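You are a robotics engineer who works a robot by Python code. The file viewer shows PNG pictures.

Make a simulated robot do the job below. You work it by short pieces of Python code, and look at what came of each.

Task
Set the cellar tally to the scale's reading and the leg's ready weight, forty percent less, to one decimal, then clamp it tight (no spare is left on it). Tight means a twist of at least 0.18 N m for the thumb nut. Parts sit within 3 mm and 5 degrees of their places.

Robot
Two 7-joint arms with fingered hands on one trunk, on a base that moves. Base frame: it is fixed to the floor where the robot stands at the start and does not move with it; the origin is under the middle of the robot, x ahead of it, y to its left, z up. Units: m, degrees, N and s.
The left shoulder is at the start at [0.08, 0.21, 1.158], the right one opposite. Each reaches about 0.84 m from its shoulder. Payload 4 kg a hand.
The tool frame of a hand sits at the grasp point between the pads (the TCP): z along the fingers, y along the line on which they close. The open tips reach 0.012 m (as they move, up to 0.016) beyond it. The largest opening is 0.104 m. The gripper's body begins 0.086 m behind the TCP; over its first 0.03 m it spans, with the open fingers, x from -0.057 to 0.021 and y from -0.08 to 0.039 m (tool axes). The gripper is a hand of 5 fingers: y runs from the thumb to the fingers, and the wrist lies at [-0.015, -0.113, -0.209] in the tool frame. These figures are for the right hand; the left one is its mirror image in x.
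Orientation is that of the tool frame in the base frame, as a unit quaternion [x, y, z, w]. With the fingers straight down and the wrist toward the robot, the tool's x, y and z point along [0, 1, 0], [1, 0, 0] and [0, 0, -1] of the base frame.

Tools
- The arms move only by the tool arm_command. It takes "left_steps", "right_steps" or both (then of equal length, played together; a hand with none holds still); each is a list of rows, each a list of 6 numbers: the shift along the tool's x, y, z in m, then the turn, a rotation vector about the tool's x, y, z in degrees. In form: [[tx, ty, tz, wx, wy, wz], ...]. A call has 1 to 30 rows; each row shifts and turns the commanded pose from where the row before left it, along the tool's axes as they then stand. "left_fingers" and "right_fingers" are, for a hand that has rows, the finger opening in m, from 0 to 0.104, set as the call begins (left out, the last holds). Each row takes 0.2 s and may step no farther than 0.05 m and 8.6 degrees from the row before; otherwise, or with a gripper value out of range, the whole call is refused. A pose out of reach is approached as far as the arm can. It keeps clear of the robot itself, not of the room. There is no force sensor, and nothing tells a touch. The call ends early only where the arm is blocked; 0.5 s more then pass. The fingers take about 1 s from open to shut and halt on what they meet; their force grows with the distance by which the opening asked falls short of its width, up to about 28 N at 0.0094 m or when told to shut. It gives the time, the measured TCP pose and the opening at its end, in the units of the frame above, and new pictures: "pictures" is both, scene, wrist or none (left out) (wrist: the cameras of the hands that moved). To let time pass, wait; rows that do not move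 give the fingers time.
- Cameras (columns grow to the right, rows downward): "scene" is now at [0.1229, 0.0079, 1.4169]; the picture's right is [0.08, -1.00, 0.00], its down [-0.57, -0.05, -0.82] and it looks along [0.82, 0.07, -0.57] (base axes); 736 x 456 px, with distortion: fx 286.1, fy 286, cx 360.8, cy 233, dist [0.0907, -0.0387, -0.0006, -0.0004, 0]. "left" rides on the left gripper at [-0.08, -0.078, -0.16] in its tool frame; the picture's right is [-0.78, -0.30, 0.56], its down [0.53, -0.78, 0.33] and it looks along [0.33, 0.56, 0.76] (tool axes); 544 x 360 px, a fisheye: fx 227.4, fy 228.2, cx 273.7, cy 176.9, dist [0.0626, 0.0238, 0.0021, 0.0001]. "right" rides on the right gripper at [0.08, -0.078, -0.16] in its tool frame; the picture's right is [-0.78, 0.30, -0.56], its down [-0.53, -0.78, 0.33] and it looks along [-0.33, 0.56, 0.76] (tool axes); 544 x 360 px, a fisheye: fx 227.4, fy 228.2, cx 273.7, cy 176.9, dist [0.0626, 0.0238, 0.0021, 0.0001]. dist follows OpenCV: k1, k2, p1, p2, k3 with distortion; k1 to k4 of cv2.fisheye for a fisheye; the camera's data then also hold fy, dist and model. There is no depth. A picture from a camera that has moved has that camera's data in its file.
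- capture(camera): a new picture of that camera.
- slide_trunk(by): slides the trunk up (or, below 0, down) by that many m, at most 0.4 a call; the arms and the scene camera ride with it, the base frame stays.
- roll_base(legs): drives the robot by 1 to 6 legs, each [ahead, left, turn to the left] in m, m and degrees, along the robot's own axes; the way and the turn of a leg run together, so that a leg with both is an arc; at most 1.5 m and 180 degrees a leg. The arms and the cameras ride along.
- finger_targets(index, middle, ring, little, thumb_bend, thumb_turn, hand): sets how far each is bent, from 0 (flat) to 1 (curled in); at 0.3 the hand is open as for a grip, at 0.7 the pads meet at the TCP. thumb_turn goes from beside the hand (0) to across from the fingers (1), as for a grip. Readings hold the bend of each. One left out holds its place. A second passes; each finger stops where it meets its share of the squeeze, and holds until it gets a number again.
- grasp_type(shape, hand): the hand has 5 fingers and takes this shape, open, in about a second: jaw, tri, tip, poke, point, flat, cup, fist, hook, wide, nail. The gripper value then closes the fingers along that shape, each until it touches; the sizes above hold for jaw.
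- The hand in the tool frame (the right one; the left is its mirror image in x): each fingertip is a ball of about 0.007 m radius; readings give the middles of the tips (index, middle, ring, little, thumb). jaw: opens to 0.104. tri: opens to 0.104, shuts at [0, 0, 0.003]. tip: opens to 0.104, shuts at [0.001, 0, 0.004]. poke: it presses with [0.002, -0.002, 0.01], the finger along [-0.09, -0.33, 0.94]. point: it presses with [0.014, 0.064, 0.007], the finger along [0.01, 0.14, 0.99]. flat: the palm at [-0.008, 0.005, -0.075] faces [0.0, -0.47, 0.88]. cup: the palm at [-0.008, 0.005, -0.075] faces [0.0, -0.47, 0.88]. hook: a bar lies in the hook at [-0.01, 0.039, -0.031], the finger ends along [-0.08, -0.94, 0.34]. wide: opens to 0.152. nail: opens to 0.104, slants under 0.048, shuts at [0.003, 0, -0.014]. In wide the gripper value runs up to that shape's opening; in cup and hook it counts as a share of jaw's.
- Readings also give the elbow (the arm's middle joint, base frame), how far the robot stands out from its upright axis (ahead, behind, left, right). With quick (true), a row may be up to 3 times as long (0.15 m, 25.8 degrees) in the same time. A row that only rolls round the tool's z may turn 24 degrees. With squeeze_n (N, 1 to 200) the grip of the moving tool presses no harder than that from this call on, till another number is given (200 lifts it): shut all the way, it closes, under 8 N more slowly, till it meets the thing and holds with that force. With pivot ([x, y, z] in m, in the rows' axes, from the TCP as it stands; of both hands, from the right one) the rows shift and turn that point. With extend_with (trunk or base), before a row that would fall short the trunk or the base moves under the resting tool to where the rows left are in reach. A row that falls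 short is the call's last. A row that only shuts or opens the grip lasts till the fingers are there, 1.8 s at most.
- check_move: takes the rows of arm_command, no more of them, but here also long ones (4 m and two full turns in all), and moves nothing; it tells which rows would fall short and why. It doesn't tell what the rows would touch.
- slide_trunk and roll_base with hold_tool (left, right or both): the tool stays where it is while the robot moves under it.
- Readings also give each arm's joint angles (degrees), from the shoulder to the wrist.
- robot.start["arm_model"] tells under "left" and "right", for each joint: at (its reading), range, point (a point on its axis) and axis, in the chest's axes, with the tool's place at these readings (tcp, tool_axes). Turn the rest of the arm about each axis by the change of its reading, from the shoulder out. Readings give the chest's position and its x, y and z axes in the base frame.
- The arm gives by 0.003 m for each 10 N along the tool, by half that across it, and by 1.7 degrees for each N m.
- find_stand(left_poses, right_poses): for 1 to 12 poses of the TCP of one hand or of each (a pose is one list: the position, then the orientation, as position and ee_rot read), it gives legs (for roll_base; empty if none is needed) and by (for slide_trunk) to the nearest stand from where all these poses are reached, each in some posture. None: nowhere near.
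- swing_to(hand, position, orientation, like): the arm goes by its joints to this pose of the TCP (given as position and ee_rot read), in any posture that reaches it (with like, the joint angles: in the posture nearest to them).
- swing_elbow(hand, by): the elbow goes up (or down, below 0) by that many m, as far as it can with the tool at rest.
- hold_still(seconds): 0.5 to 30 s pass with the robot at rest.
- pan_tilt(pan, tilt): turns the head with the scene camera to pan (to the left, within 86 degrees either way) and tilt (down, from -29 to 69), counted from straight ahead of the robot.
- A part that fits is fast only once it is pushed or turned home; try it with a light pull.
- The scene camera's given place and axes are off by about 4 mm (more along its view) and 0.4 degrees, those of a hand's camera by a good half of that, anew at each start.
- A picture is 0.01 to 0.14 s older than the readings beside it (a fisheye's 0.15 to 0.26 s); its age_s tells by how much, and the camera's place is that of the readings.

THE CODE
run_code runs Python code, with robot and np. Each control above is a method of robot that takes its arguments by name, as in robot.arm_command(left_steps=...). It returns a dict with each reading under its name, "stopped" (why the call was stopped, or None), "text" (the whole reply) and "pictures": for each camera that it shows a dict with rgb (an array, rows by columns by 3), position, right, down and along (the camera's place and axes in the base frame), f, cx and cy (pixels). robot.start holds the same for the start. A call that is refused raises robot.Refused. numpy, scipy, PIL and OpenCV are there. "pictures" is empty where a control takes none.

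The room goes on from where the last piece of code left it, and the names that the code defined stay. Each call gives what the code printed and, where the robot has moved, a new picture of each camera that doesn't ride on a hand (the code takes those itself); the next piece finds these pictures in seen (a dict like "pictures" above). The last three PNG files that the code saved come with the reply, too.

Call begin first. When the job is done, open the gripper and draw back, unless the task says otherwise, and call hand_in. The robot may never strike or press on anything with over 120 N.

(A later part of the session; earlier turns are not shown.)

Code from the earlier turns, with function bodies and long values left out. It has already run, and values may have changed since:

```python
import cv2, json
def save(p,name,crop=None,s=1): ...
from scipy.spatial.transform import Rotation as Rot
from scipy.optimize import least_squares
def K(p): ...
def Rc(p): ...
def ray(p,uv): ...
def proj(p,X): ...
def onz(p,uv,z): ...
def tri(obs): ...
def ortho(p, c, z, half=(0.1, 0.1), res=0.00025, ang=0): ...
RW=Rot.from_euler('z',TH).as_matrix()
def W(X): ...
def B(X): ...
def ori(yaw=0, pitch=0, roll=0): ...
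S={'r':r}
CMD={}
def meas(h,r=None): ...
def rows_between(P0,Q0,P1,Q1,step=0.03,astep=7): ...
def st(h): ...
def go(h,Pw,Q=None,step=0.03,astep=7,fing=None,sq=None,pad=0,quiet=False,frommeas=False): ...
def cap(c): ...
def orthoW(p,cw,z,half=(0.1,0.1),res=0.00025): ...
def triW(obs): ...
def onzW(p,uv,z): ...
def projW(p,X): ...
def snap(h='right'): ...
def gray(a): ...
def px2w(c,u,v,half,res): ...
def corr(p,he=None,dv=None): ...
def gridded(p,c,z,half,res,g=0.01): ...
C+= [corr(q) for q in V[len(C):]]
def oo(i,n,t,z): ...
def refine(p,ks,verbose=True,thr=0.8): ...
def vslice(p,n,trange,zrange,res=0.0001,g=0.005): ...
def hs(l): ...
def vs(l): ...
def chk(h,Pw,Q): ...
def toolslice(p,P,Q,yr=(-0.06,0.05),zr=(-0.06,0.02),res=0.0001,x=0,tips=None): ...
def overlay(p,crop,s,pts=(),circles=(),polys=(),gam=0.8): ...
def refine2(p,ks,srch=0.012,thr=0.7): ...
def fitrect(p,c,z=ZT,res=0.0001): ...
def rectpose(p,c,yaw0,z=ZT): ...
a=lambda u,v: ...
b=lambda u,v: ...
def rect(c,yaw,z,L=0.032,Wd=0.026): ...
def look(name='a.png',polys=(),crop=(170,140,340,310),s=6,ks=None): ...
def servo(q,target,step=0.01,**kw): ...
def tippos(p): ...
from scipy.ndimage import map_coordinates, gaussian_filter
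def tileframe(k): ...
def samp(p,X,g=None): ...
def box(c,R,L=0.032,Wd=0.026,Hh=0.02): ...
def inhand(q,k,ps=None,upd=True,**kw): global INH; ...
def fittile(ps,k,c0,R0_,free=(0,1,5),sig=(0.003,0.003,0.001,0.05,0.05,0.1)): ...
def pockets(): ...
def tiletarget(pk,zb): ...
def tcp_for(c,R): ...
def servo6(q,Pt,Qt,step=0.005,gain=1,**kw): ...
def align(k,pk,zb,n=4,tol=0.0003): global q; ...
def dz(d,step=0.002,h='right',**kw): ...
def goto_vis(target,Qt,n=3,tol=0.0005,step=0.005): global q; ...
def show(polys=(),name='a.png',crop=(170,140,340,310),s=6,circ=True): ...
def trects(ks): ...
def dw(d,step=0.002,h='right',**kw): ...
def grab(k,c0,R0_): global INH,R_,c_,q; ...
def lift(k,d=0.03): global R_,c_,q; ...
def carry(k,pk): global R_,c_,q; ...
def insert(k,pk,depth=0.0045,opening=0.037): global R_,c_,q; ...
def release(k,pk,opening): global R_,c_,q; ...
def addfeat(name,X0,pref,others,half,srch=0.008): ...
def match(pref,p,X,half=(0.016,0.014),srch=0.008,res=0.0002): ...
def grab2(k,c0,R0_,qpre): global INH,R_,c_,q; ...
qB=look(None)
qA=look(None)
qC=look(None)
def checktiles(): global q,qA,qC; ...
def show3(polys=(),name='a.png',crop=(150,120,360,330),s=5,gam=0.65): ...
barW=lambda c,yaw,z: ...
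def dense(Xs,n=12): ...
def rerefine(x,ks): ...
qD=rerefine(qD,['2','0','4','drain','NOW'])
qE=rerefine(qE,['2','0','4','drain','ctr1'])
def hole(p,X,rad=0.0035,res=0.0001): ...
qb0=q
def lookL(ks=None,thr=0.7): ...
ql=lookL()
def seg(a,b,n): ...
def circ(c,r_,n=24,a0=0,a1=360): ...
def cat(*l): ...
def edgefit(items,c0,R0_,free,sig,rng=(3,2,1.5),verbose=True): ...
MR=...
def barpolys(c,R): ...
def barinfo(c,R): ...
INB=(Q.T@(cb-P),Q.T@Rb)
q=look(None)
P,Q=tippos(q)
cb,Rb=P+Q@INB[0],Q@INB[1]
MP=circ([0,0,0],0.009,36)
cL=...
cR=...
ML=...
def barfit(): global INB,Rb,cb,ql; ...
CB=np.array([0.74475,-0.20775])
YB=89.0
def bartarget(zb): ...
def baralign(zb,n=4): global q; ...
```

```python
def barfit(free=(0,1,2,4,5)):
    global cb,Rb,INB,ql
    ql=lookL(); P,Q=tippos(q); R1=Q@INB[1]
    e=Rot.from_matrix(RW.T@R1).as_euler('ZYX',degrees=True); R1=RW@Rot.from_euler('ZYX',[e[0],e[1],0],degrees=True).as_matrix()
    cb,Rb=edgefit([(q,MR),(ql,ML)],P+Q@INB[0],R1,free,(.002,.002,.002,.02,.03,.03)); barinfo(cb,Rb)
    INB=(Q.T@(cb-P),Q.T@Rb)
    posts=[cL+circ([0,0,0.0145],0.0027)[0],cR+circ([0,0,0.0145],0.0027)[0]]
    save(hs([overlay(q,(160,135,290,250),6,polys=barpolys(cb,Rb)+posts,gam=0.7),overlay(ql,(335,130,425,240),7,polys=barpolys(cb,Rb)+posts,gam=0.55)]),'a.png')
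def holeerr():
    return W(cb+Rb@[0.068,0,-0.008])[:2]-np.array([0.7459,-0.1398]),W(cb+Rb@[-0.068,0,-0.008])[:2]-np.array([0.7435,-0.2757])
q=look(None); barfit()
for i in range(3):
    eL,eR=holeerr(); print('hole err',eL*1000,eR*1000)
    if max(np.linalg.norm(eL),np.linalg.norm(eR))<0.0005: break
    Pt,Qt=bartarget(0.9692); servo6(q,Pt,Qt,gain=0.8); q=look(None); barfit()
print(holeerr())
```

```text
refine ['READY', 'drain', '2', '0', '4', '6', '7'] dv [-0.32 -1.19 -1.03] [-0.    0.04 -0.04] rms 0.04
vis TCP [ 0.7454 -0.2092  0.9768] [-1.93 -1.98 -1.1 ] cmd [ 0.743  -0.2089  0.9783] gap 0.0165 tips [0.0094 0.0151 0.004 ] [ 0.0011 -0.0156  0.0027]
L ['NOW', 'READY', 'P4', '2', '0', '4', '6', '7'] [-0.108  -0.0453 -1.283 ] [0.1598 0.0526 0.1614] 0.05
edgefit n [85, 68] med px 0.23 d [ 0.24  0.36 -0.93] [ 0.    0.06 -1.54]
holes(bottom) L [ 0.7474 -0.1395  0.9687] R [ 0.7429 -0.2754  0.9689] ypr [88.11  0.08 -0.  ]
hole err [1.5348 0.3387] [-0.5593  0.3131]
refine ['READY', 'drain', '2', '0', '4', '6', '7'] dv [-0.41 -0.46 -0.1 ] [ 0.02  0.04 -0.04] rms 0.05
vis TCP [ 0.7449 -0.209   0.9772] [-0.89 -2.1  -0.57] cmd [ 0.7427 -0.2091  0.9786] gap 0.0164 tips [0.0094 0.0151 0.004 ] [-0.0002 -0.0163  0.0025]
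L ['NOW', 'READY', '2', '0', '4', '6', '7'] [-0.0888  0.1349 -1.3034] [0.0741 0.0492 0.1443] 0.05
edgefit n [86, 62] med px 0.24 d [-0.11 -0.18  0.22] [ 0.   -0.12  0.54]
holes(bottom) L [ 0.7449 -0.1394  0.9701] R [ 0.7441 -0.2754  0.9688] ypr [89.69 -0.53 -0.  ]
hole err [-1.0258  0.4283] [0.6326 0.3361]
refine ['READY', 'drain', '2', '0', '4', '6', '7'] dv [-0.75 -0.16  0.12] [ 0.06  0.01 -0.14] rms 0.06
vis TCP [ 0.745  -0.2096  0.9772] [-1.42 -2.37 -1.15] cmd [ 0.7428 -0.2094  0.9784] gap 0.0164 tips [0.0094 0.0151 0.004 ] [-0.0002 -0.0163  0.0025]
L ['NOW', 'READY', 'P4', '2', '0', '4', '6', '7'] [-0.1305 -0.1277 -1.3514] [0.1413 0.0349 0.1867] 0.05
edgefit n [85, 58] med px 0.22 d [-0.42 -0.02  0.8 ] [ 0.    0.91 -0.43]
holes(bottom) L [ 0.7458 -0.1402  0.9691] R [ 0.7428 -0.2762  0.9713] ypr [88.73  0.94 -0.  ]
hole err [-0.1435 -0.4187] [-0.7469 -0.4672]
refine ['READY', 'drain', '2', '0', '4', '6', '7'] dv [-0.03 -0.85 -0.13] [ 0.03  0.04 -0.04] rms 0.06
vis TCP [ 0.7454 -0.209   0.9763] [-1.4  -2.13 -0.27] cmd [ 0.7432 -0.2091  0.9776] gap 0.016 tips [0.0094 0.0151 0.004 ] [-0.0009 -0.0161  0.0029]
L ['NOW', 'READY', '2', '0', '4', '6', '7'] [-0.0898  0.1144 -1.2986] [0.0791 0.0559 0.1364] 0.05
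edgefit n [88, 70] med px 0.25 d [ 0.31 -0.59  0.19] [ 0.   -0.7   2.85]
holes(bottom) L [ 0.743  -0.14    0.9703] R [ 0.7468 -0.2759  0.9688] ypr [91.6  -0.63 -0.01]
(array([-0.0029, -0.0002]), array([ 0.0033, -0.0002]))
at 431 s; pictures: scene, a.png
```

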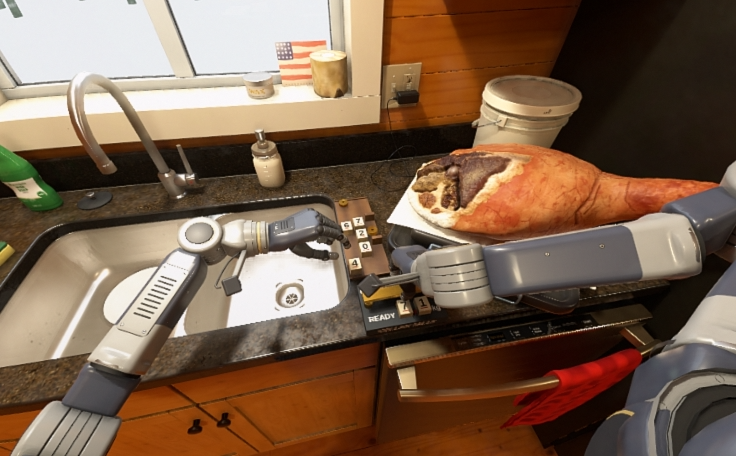

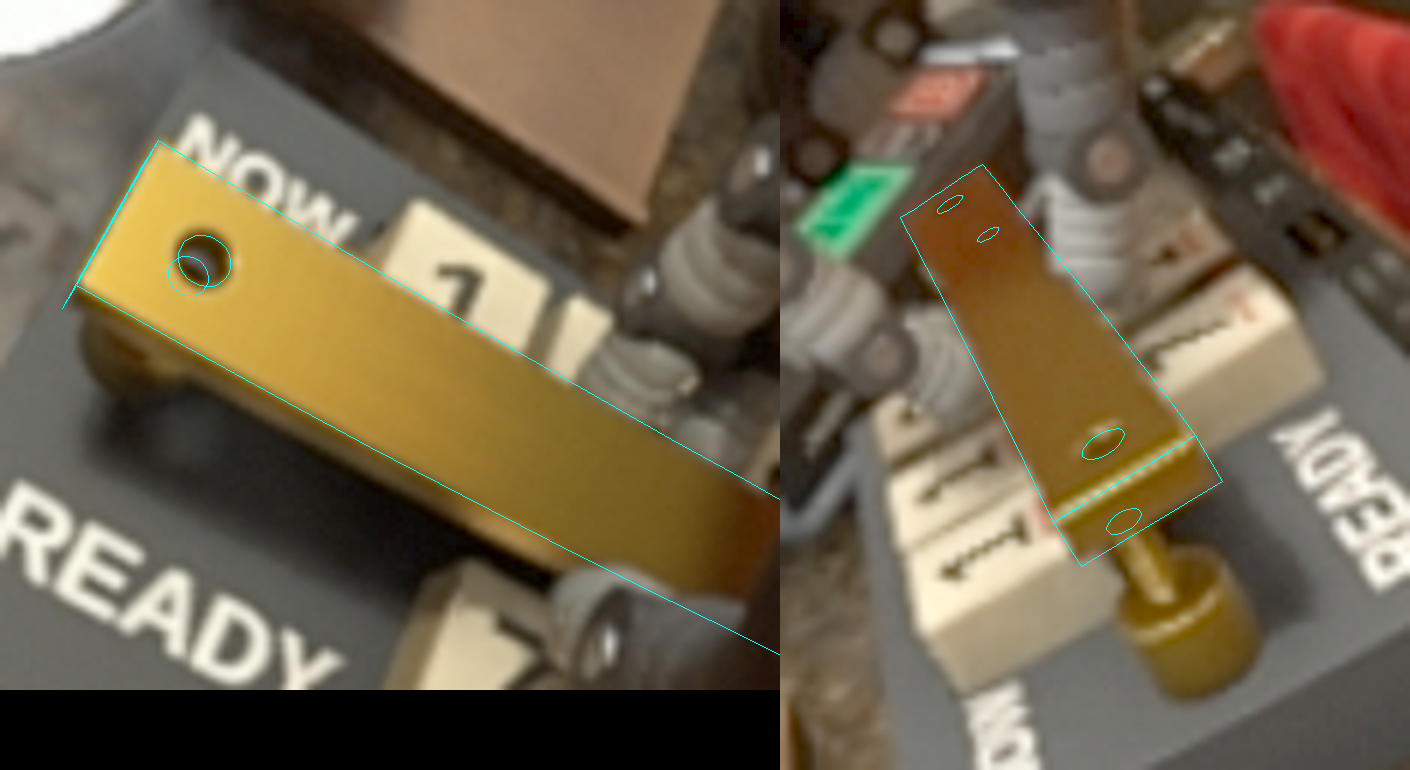

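```python
def quickyaw(n=6,dt=0.5):
    global INB
    out=[]
    for i in range(n):
        p=snap(); q2=dict(q); q2['rgb']=p['rgb']; P,Q=tippos(q2)
        c,R=edgefit([(q2,MR)],P+Q@INB[0],Q@INB[1],(0,1,5),(.001,.002,.002,.02,.03,.05),rng=(4,3,1.5),verbose=False)
        INB=(Q.T@(c-P),Q.T@R)
        print(S['r']['time'],'yaw',Rot.from_matrix(RW.T@R).as_euler('ZYX',degrees=True)[0].round(2),W(c),S['r']['right_finger_gap'],p['tips'][4],S['r']['right_bend'])
quickyaw(8)
```

```text
432.0 yaw 90.12 [ 0.7446 -0.2077  0.9775] 0.016 [-0.0009 -0.016   0.003 ] [0.63, 0.63, 1.0, 1.0, 0.64, 1.0]
432.5 yaw 90.12 [ 0.7446 -0.2077  0.9775] 0.016 [-0.0009 -0.016   0.003 ] [0.63, 0.63, 1.0, 1.0, 0.64, 1.0]
433.0 yaw 90.1 [ 0.7446 -0.2077  0.9775] 0.016 [-0.0009 -0.016   0.003 ] [0.63, 0.63, 1.0, 1.0, 0.64, 1.0]
433.5 yaw 90.13 [ 0.7447 -0.2077  0.9775] 0.016 [-0.0009 -0.016   0.003 ] [0.63, 0.63, 1.0, 1.0, 0.64, 1.0]
434.0 yaw 90.14 [ 0.7446 -0.2077  0.9775] 0.016 [-0.0009 -0.016   0.003 ] [0.63, 0.63, 1.0, 1.0, 0.64, 1.0]
434.5 yaw 90.14 [ 0.7446 -0.2077  0.9775] 0.016 [-0.0009 -0.016   0.003 ] [0.63, 0.63, 1.0, 1.0, 0.64, 1.0]
435.1 yaw 90.16 [ 0.7447 -0.2077  0.9775] 0.016 [-0.0009 -0.016   0.003 ] [0.63, 0.63, 1.0, 1.0, 0.64, 1.0]
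435.6 yaw 89.84 [ 0.7445 -0.2077  0.9775] 0.0163 [ 0.0014 -0.0162  0.0032] [0.63, 0.64, 1.0, 1.0, 0.64, 1.0]
at 436 s; pictures: scene
```

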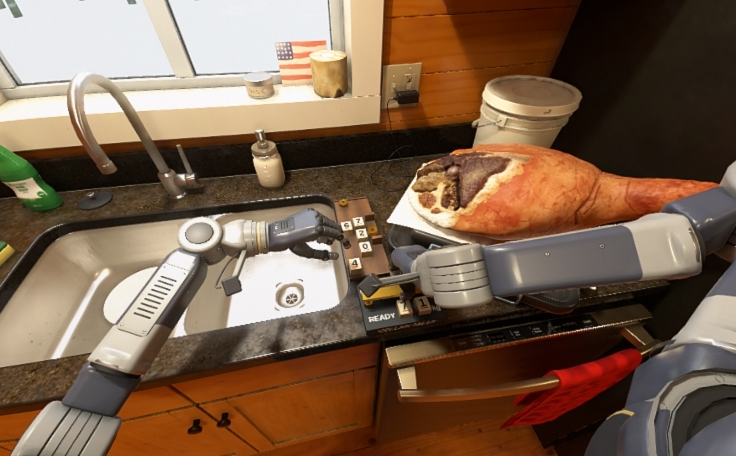

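```python
def rfit():
    global INB,cb,Rb
    P,Q=tippos(q)
    cb,Rb=edgefit([(q,MR)],P+Q@INB[0],Q@INB[1],(0,1,5),(.001,.002,.002,.02,.03,.05),rng=(4,3,1.5),verbose=False); INB=(Q.T@(cb-P),Q.T@Rb)
    eL,eR=holeerr(); print('t',S['r']['time'],'hole err',(eL*1000).round(2),(eR*1000).round(2),'z',(cb[2]-0.008).round(4)); return eL,eR
q=look(None); barfit(); went=False
for i in range(7):
    eL,eR=rfit()
    if max(np.linalg.norm(eL),np.linalg.norm(eR))<0.00055:
        e=(eL+eR)/2; dw([-0.5*e[0],-0.5*e[1],0.9642-(cb[2]-0.008)],step=0.003); went=True; break
    e=(eL+eR)/2; dy=np.degrees((eL[0]-eR[0])/0.136)
    Qc=Rot.from_euler('z',dy*0.9,degrees=True).as_matrix()@CMD['right'][1]
    go('right',W(CMD['right'][0])+[-0.8*e[0],-0.8*e[1],0],Qc,quiet=True); q=look(None)
print('went',went)
q=look(None); barfit(); print(holeerr())
```

```text
refine ['READY', 'drain', '2', '0', '4', '6', '7'] dv [-0.05 -0.83 -0.12] [ 0.04  0.04 -0.04] rms 0.06
vis TCP [ 0.7454 -0.209   0.9763] [-1.39 -2.13 -0.28] cmd [ 0.7432 -0.2091  0.9776] gap 0.0163 tips [0.0094 0.0151 0.004 ] [ 0.0014 -0.0162  0.0032]
L ['NOW', 'READY', 'P4', '2', '0', '4', '6', '7'] [-0.1131 -0.0463 -1.2936] [0.153  0.0494 0.1648] 0.05
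edgefit n [87, 63] med px 0.23 d [ 0.55  0.33 -1.01] [ 0.    0.14 -1.  ]
holes(bottom) L [ 0.7464 -0.1393  0.9691] R [ 0.7437 -0.2752  0.968 ] ypr [88.85 -0.48  0.01]
t 436.6 hole err [0.53 0.51] [0.22 0.44] z 0.9686
refine ['READY', 'drain', '2', '0', '4', '6', '7'] dv [-0.58  0.14  0.83] [ 0.06  0.   -0.05] rms 0.06
vis TCP [ 0.7457 -0.2094  0.9761] [-0.87 -2.06 -0.21] cmd [ 0.7429 -0.2095  0.9776] gap 0.0163 tips [0.0094 0.0151 0.004 ] [ 0.0008 -0.0166  0.0029]
t 437.6 hole err [-0.48 -0.  ] [ 1.58 -0.1 ] z 0.9683
refine ['READY', 'drain', '2', '0', '4', '6', '7'] dv [0.42 0.19 0.06] [ 0.04  0.04 -0.05] rms 0.07
vis TCP [ 0.7445 -0.2098  0.9761] [-1.75 -2.43 -0.35] cmd [ 0.7425 -0.2095  0.9776] gap 0.0163 tips [0.0094 0.0151 0.004 ] [ 0.0008 -0.0166  0.0029]
t 438.7 hole err [-0.64 -0.41] [-0.4  -0.49] z 0.9684
refine ['READY', 'drain', '2', '0', '4', '6', '7'] dv [-0.52 -1.21  0.04] [ 0.    0.03 -0.05] rms 0.05
vis TCP [ 0.7449 -0.2091  0.9758] [-1.76 -2.43 -0.33] cmd [ 0.7429 -0.2091  0.9776] gap 0.0163 tips [0.0094 0.0151 0.004 ] [ 0.0008 -0.0166  0.0029]
t 439.7 hole err [-0.18  0.26] [-0.01  0.18] z 0.968
went True
refine ['READY', 'drain', '2', '0', '4', '6', '7'] dv [ 0.13 -0.46 -0.31] [ 0.01  0.03 -0.03] rms 0.04
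vis TCP [ 0.7452 -0.2094  0.9731] [-1.77 -2.38 -0.34] cmd [ 0.743  -0.2092  0.9737] gap 0.0163 tips [0.0094 0.0151 0.004 ] [ 0.0008 -0.0166  0.0029]
L ['NOW', 'READY', 'P4', '2', '0', '4', '6', '7'] [-0.1177 -0.0747 -1.3439] [0.138  0.0398 0.1772] 0.05
edgefit n [84, 63] med px 0.22 d [ 0.21 -0.02 -0.39] [ 0.   -0.17  0.1 ]
holes(bottom) L [ 0.746  -0.1398  0.9657] R [ 0.744  -0.2758  0.9642] ypr [89.15 -0.61 -0.  ]
(array([ 0.0001, -0.    ]), array([ 0.0005, -0.0001]))
at 441 s; pictures: scene, a.png
```

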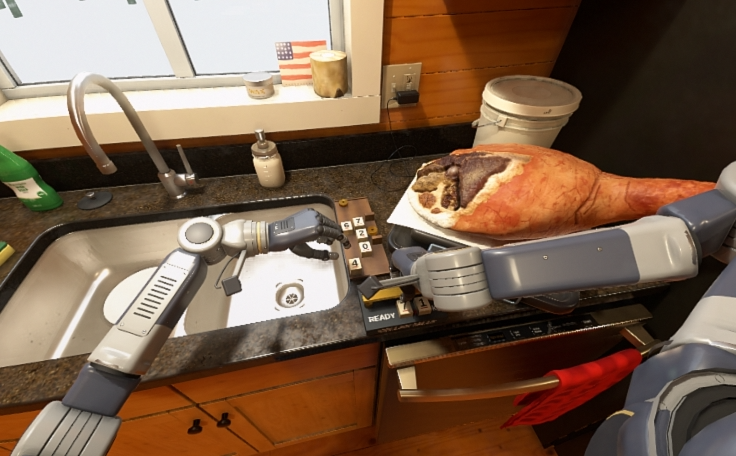

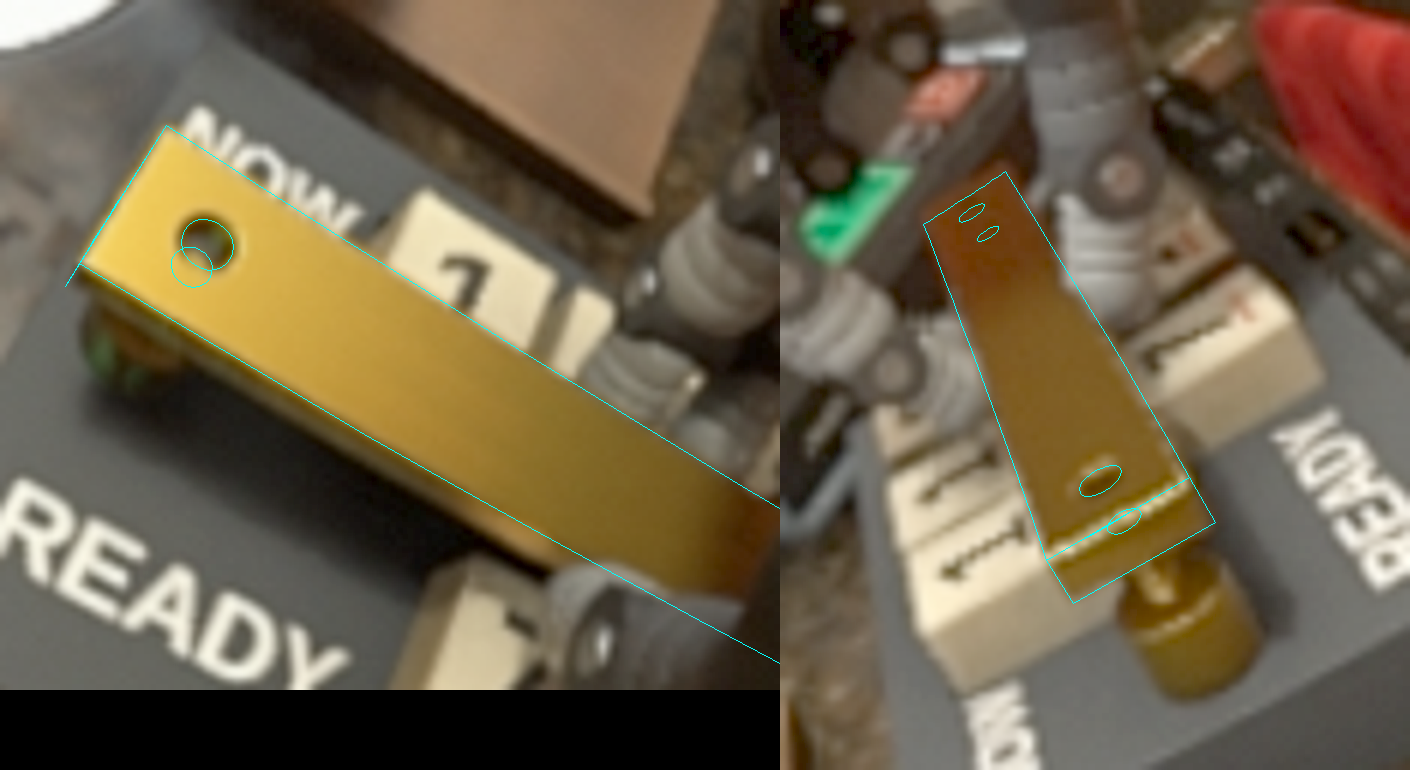

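```python
dz(-0.003,step=0.0015); q=look(None); barfit(); print(holeerr())
```

```text
refine ['NOW', 'READY', 'drain', '2', '0', '4', '6', '7'] dv [ 0.57 -1.46 -0.05] [ 0.04  0.   -0.1 ] rms 0.06
vis TCP [ 0.7455 -0.2093  0.97  ] [-1.81 -2.37 -0.36] cmd [ 0.743  -0.2092  0.9707] gap 0.0162 tips [0.0094 0.0151 0.004 ] [-0.0005 -0.0163  0.0036]
L ['NOW', 'READY', '2', '0', '4', '6', '7'] [-0.1197  0.1401 -1.2884] [0.0705 0.0537 0.1403] 0.05
edgefit n [83, 66] med px 0.24 d [-0.28 -0.52  1.4 ] [0.   0.9  0.48]
holes(bottom) L [ 0.7456 -0.1403  0.9628] R [ 0.7446 -0.2763  0.9636] ypr [89.59  0.32 -0.  ]
(array([-0.0003, -0.0005]), array([ 0.0011, -0.0006]))
at 443 s; pictures: scene, a.png
```

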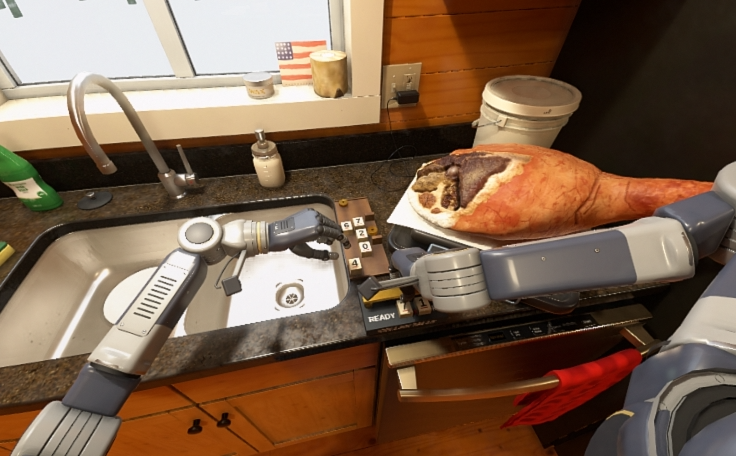

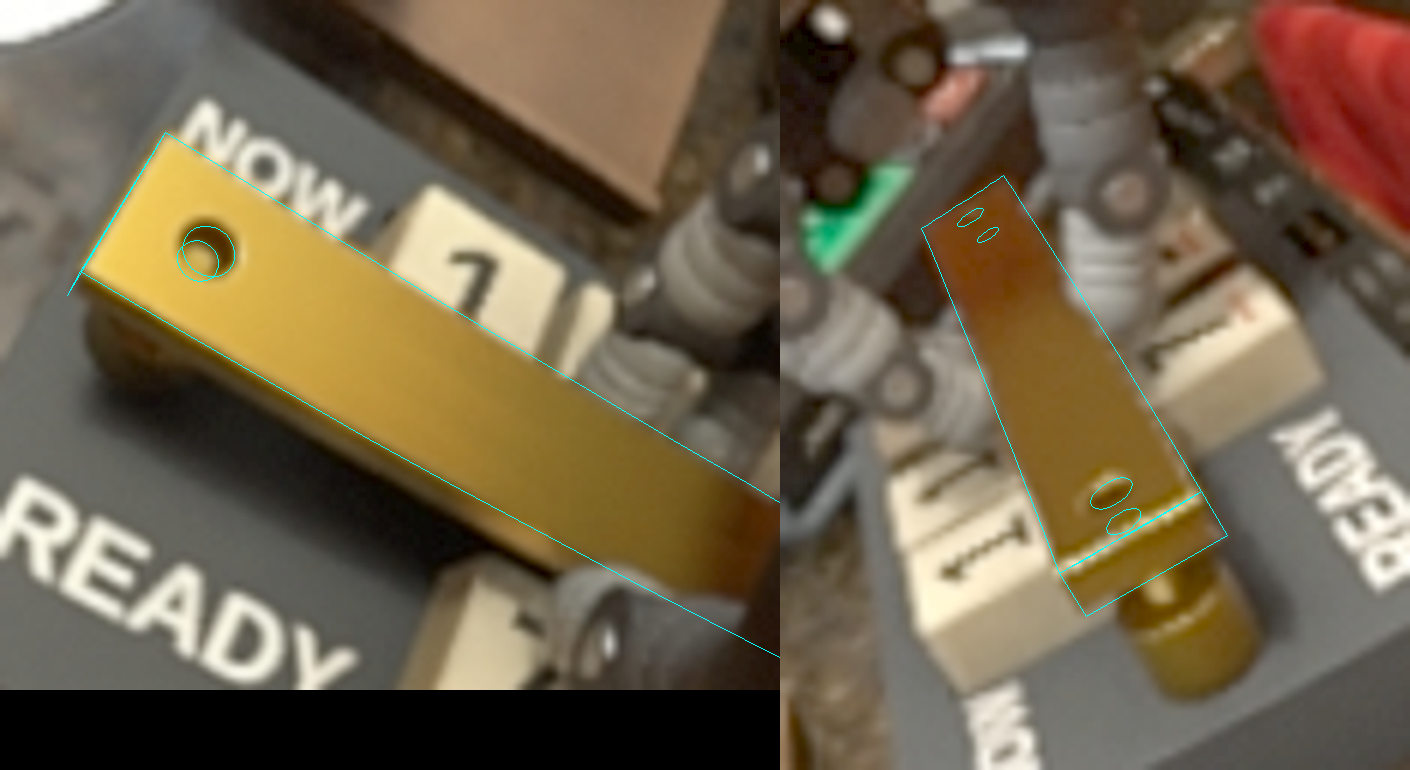

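```python
ql0=ql
dw([-0.0003,0.0002,-0.004],step=0.0015); q=look(None); barfit(); print(holeerr())
save(hs([overlay(x,(345,140,415,225),9,gam=0.5) for x in (ql0,ql)]),'b.png')
```

```text
refine ['NOW', 'READY', 'drain', '2', '0', '4', '6', '7'] dv [-1.17 -0.42 -0.3 ] [ 0.02  0.02 -0.08] rms 0.06
vis TCP [ 0.7455 -0.2088  0.9659] [-1.79 -2.42 -0.35] cmd [ 0.7427 -0.209   0.9667] gap 0.0159 tips [0.0093 0.0147 0.0035] [ 0.0001 -0.0164  0.0027]
L ['NOW', 'READY', '2', '0', '4', '6', '7'] [-0.1006  0.1617 -1.2949] [0.0716 0.0544 0.137 ] 0.05
edgefit n [82, 69] med px 0.2 d [-0.22  0.33  0.28] [0.   0.1  0.15]
holes(bottom) L [ 0.7451 -0.1396  0.9589] R [ 0.7445 -0.2756  0.9599] ypr [89.77  0.41  0.  ]
(array([-0.0008,  0.0002]), array([0.001 , 0.0001]))
at 445 s; pictures: scene, a.png, b.png
```

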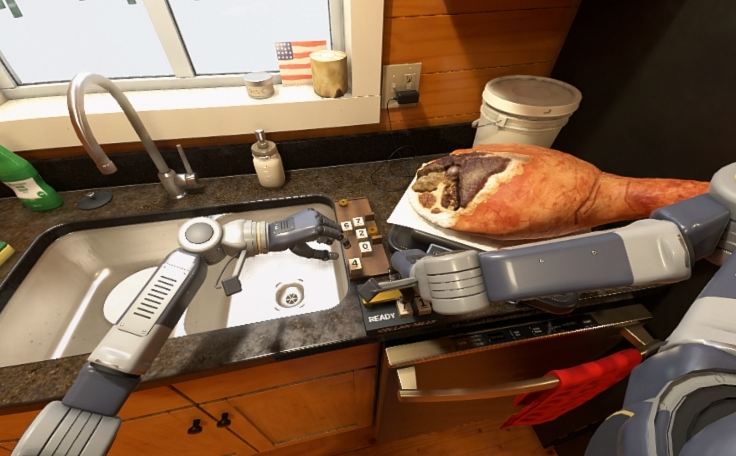

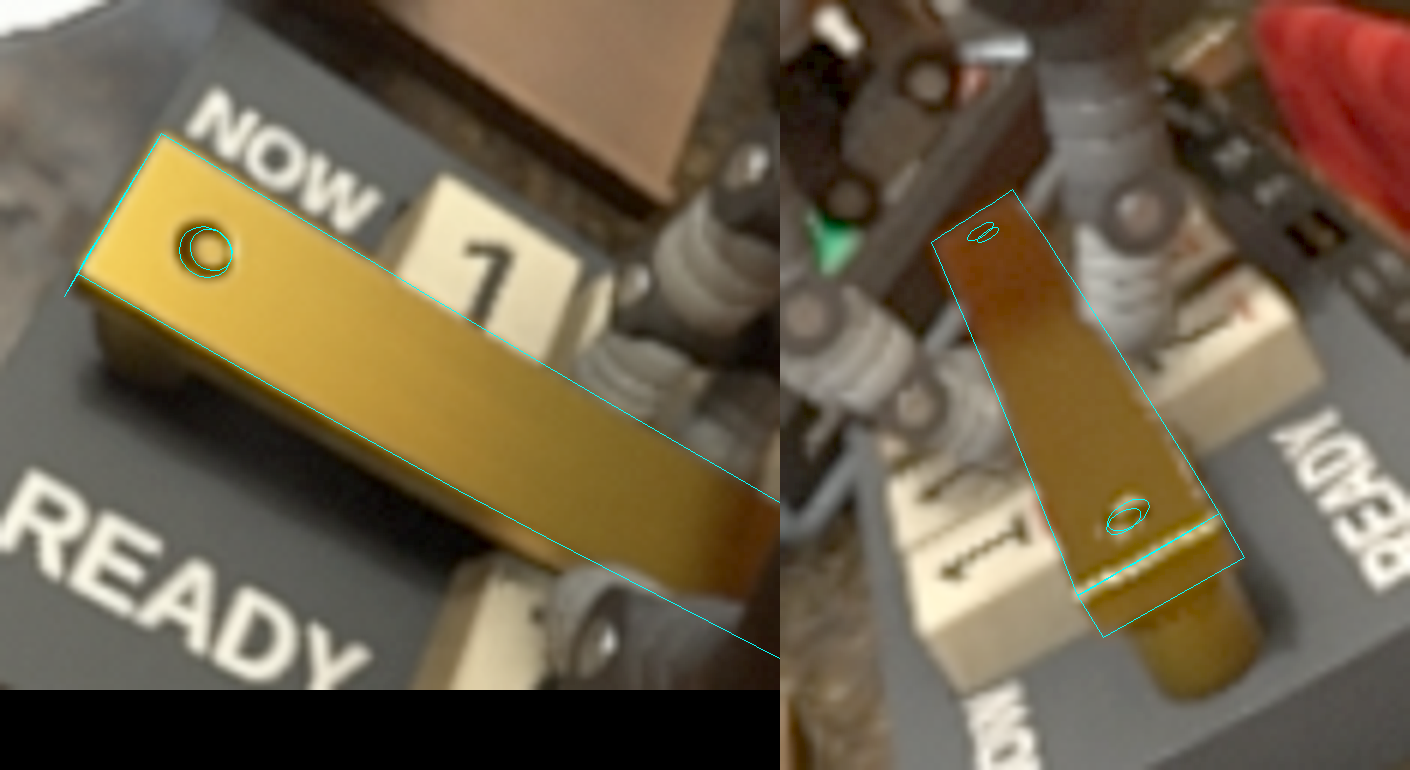

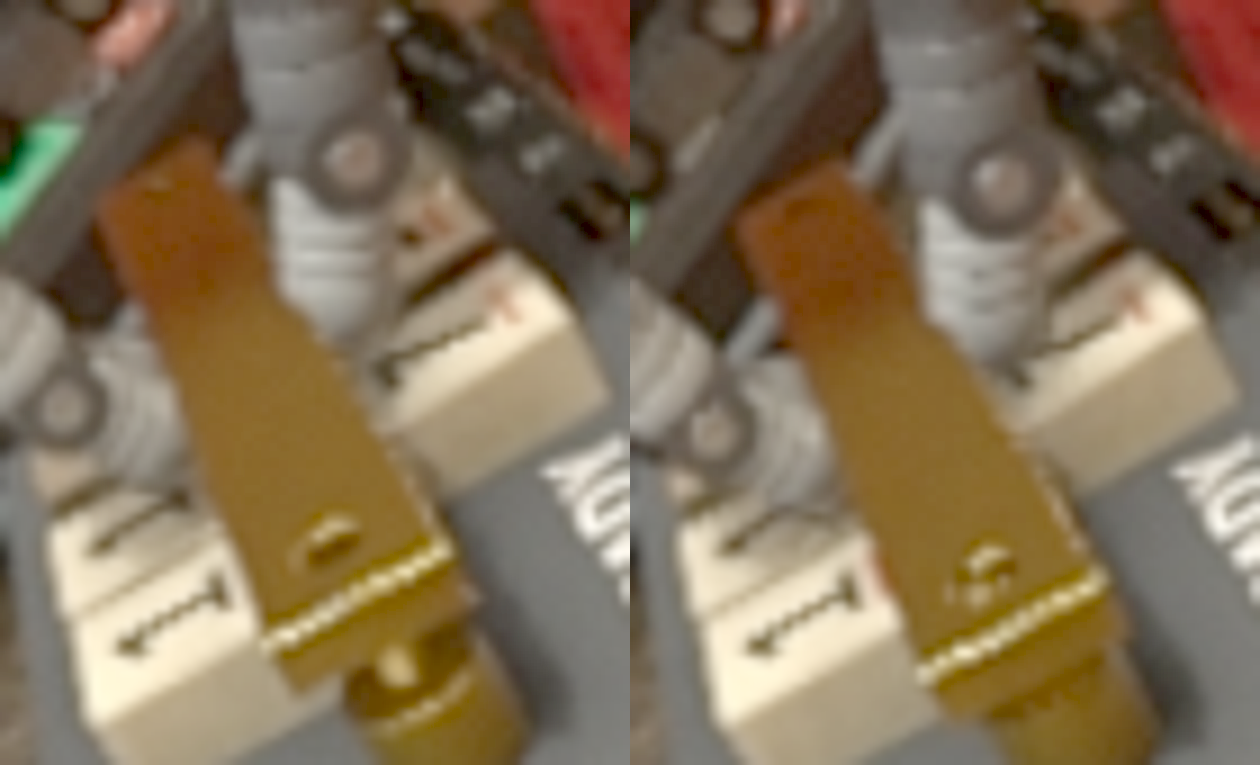

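```python
dz(-0.002,step=0.001)
go('right',None,fing=0.03,pad=3)
dz(0.01,step=0.003); dz(0.04,step=0.01)
go('left',[0.81,0.10,1.10],ori(-75,-42,0),quiet=True)
r=robot.grasp_type(shape='tip',hand='right'); S['r']=r
go('right',None,fing=0.04,pad=1,quiet=True)
ONB=['NOW','READY','kg1','kg2','drain','ctr1','2','0','4','6','7','nutF']
go('right',[0.80,-0.27,1.025],ori(0),pad=1,quiet=True); qA=look(None)
go('right',[0.80,-0.28,1.03],ori(0,-35),pad=1,quiet=True); qC=look(None)
save(gridded(qA,(0.745,-0.21),0.960,(0.06,0.1),0.00014),'a.png')
save(qC,'b.png',(20,120,320,360),4.5)
go('right',[0.90,-0.21,1.04],ori(0,-10),quiet=True)
go('right',[1.0,-0.23,1.02],ori(-20),pad=1,quiet=True); qF=look(None)
save(qF,'c.png',(100,100,340,340),5)
```

```text
right t 447.9 W [ 0.7447 -0.2077  0.9653] yaw/.. [-1.7 -2.5 -0.3] gap 0.0305 J [50.5, 95.8, -108.3, 127.4, 41.4, -69.3, 93.2] stopped None
refine ['NOW', 'READY', 'kg1', 'kg2', 'drain', '2', '0', '4', '6', '7', 'nutF'] dv [-0.86 -0.48 -0.42] [ 0.07  0.03 -0.08] rms 0.11
vis TCP [ 0.8024 -0.271   1.0246] [-0.32 -0.24 -0.12] cmd [ 0.8   -0.27   1.025] gap 0.0386 tips [-0.0004  0.0283  0.0037] [ 0.0003 -0.0278  0.0021]
refine ['NOW', 'READY', 'kg1', 'drain', '2', '0', '4', '6', '7'] dv [-1.31 -0.71  0.04] [-0.05  0.1  -0.12] rms 0.1
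vis TCP [ 0.8019 -0.28    1.0289] [ -0.34 -35.02   0.14] cmd [ 0.8  -0.28  1.03] gap 0.0386 tips [-0.0004  0.0283  0.0037] [ 0.0003 -0.0278  0.0021]
refine ['drain', 'ctr1', '2', '0', '6', '7', 'nutF'] dv [-0.13 -1.01 -0.11] [ 0.09 -0.   -0.02] rms 0.14
vis TCP [ 1.0014 -0.2309  1.0195] [-20.05  -0.09   0.2 ] cmd [ 1.   -0.23  1.02] gap 0.0386 tips [-0.0004  0.0283  0.0037] [ 0.0003 -0.0278  0.0021]
at 464 s; pictures: scene, a.png, b.png, c.png
```

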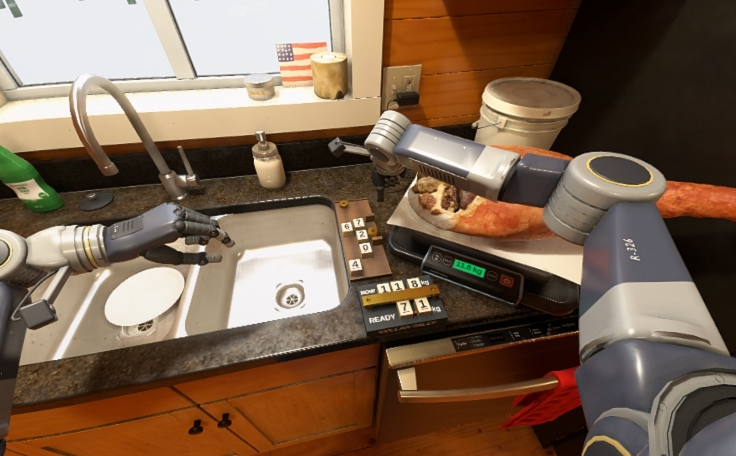

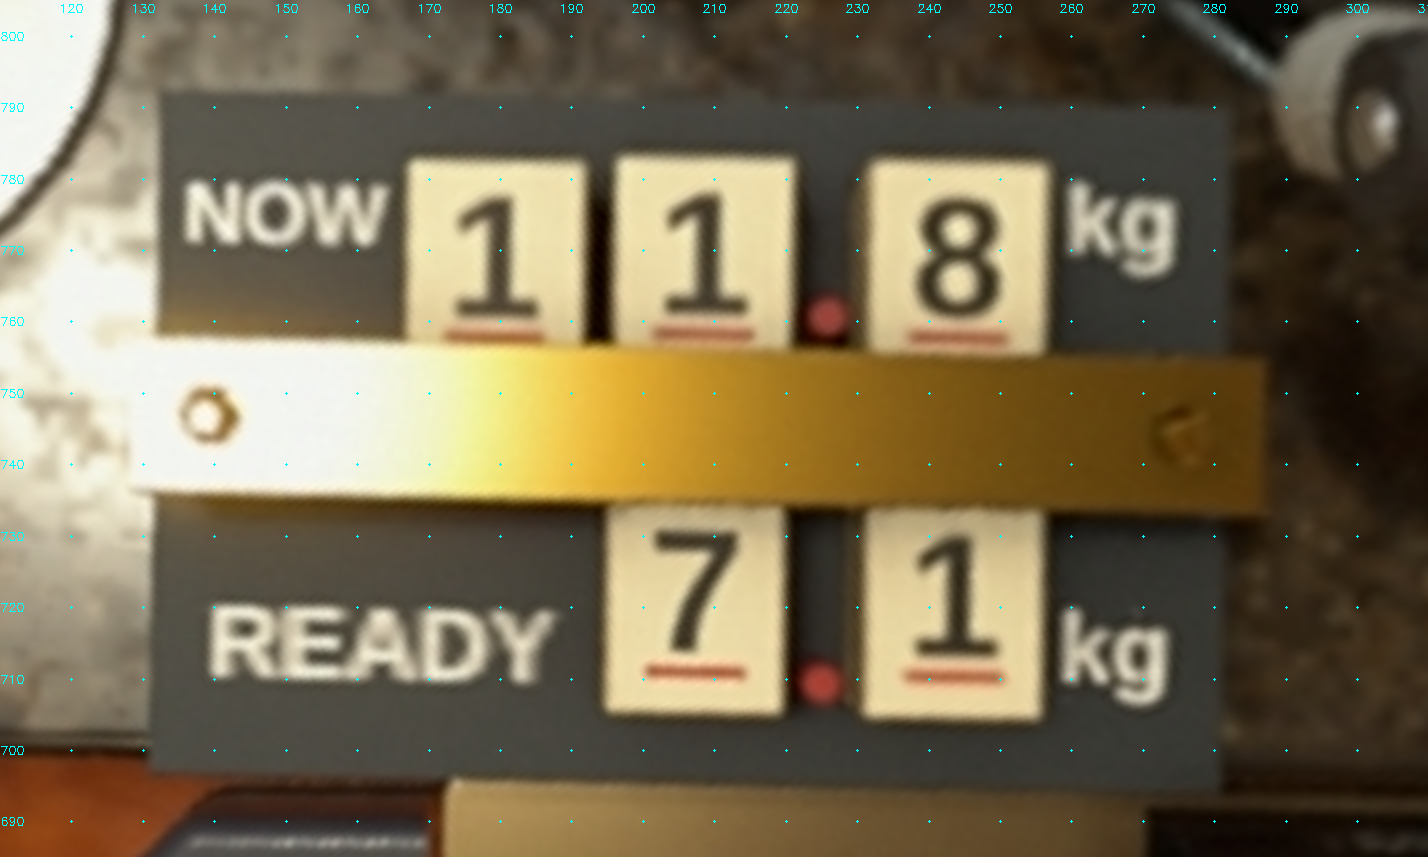

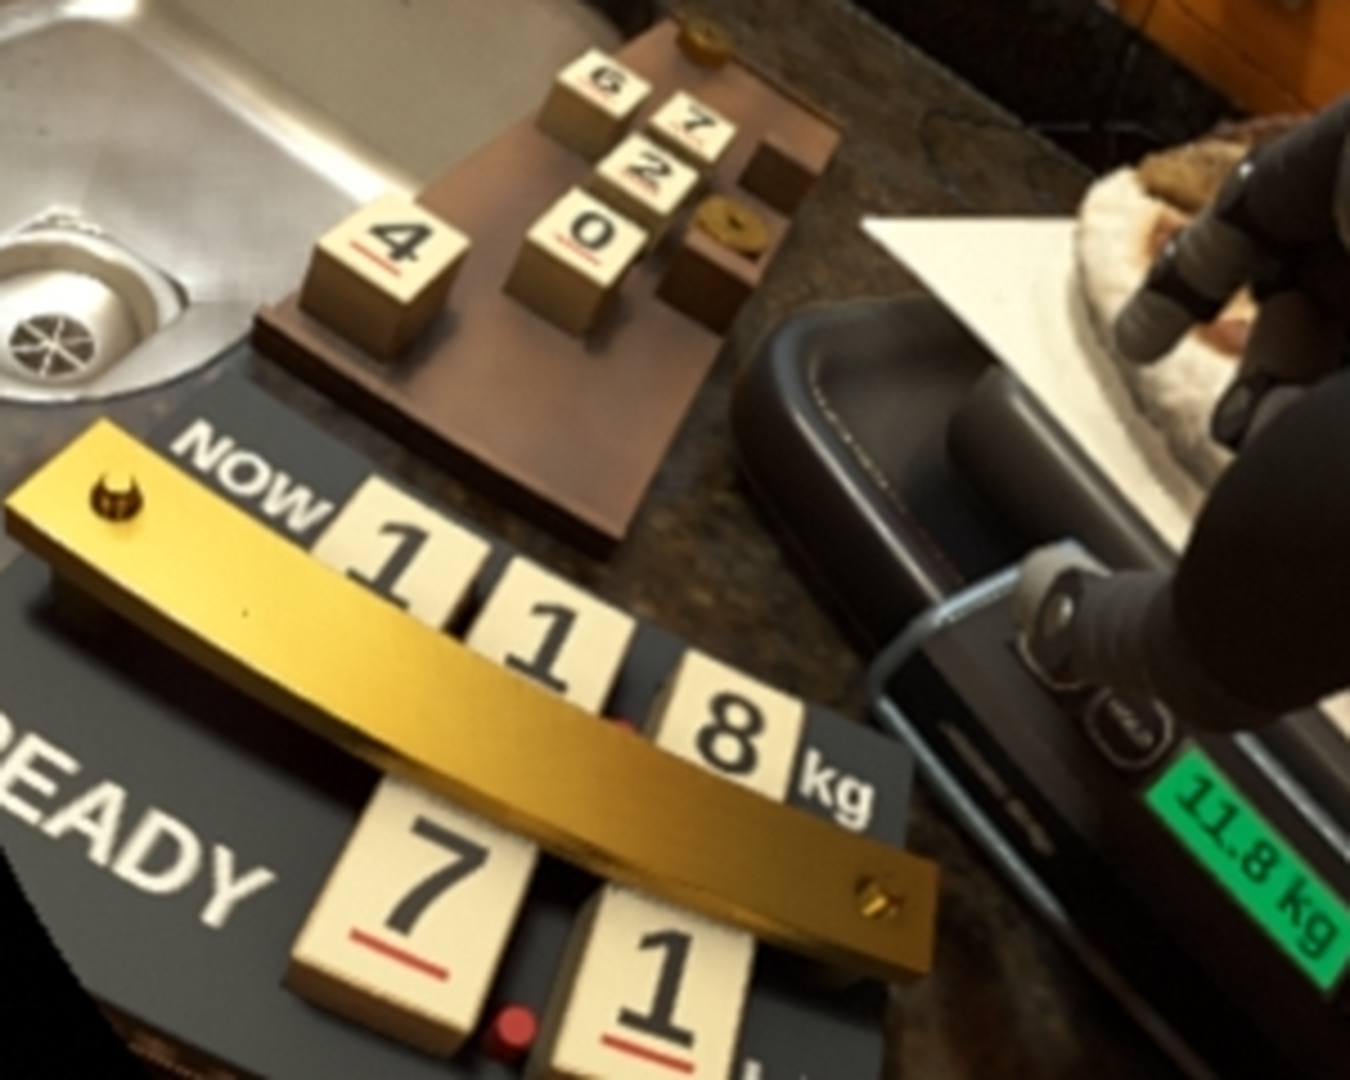

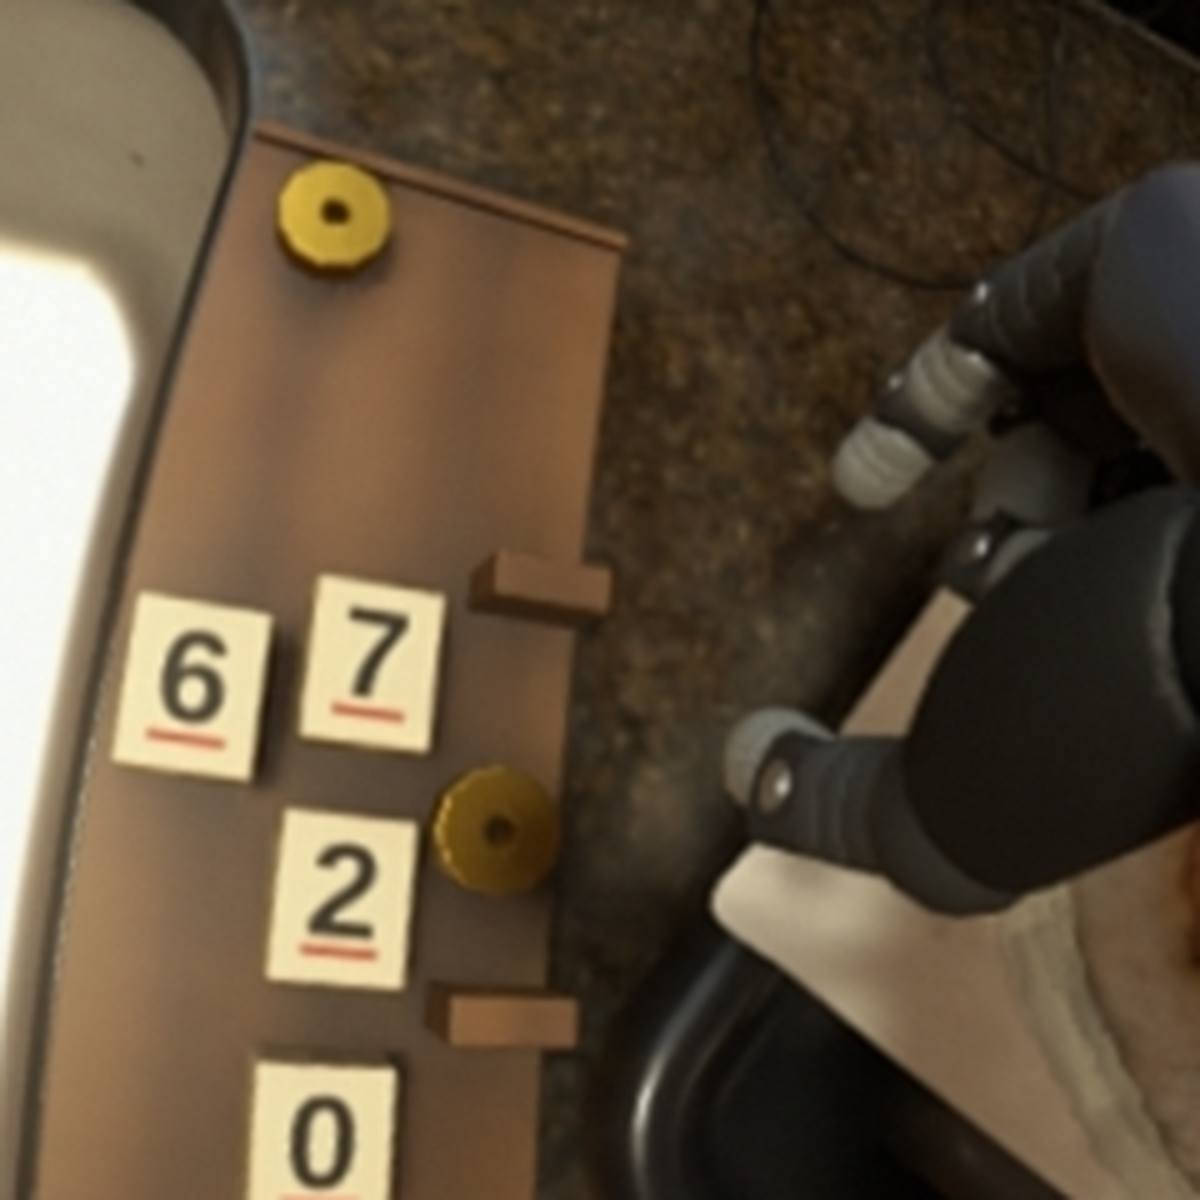

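```python
go('right',[1.03,-0.20,1.0],ori(0,-30),pad=1,quiet=True); qG=look(None)
go('right',[1.10,-0.18,1.0],ori(0,-25),pad=1,quiet=True); qH=look(None)
go('right',[1.0,-0.19,1.02],ori(0,0),pad=1,quiet=True); qI=look(None)
MN=cat(circ([0,0,0],0.0128,48))
for X in ([1.092,-0.1443,0.935],[0.9655,-0.197,0.935]):
    vs_=[x for x in (qF,qG,qH,qI,qE,qD) if 15<projW(x,X)[0][1]<340]
    c,_=edgefit([(x,MN) for x in vs_],B(X),np.eye(3),(0,1,2),(.003,)*3+(1,)*3,rng=(3,2,1)); print(W(c),len(vs_))
save(hs([overlay(qG,(130,130,330,330),4,gam=0.65),overlay(qH,(150,170,300,340),4,gam=0.65)]),'a.png')
save(vs([hs([vslice(x,1.079,(-0.125,-0.165),(0.915,0.95)) for x in (qG,qH)]),hs([vslice(x,0.9525,(-0.177,-0.217),(0.915,0.95)) for x in (qG,qI)])]),'b.png',s=1.5)
save(hs([gridded(qF,(0.97,-0.19),0.946,(0.07,0.045),0.00014),gridded(qF,(1.07,-0.16),0.9265,(0.07,0.055),0.00014)]),'c.png')
```

```text
refine ['2', '6', '7', 'nutF'] dv [ 0.23 -1.18 -0.55] [-0.02  0.04  0.02] rms 0.13
vis TCP [ 1.0328 -0.2022  0.9994] [ -0.42 -30.14  -0.31] cmd [ 1.03 -0.2   1.  ] gap 0.0386 tips [-0.0004  0.0283  0.0037] [ 0.0003 -0.0278  0.0021]
refine ['ctr1', 'nutF'] dv [ 0.87  0.   -0.23] [-0.01 -0.01 -0.03] rms 0.14
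vis TCP [ 1.1032 -0.1821  0.9988] [ -0.26 -25.02  -0.12] cmd [ 1.1  -0.18  1.  ] gap 0.0386 tips [-0.0004  0.0283  0.0037] [ 0.0003 -0.0278  0.0021]
refine ['drain', 'ctr1', '2', '0', '6', '7', 'nutF'] dv [-0.56 -0.08  0.06] [ 0.04 -0.01  0.02] rms 0.08
vis TCP [ 1.0019 -0.1903  1.0196] [-0.25 -0.17  0.1 ] cmd [ 1.   -0.19  1.02] gap 0.0386 tips [-0.0004  0.0283  0.0037] [ 0.0003 -0.0278  0.0021]
edgefit n [48, 35, 43, 46, 48, 41] med px 0.25 d [-0.79  0.47  1.78] [0. 0. 0.]
[ 1.0912 -0.1438  0.9368] 6
edgefit n [40, 37, 43, 21, 19] med px 0.28 d [-3.2  -1.81  3.28] [0. 0. 0.]
[ 0.9623 -0.1988  0.9383] 5
at 470 s; pictures: scene, a.png, b.png, c.png
```

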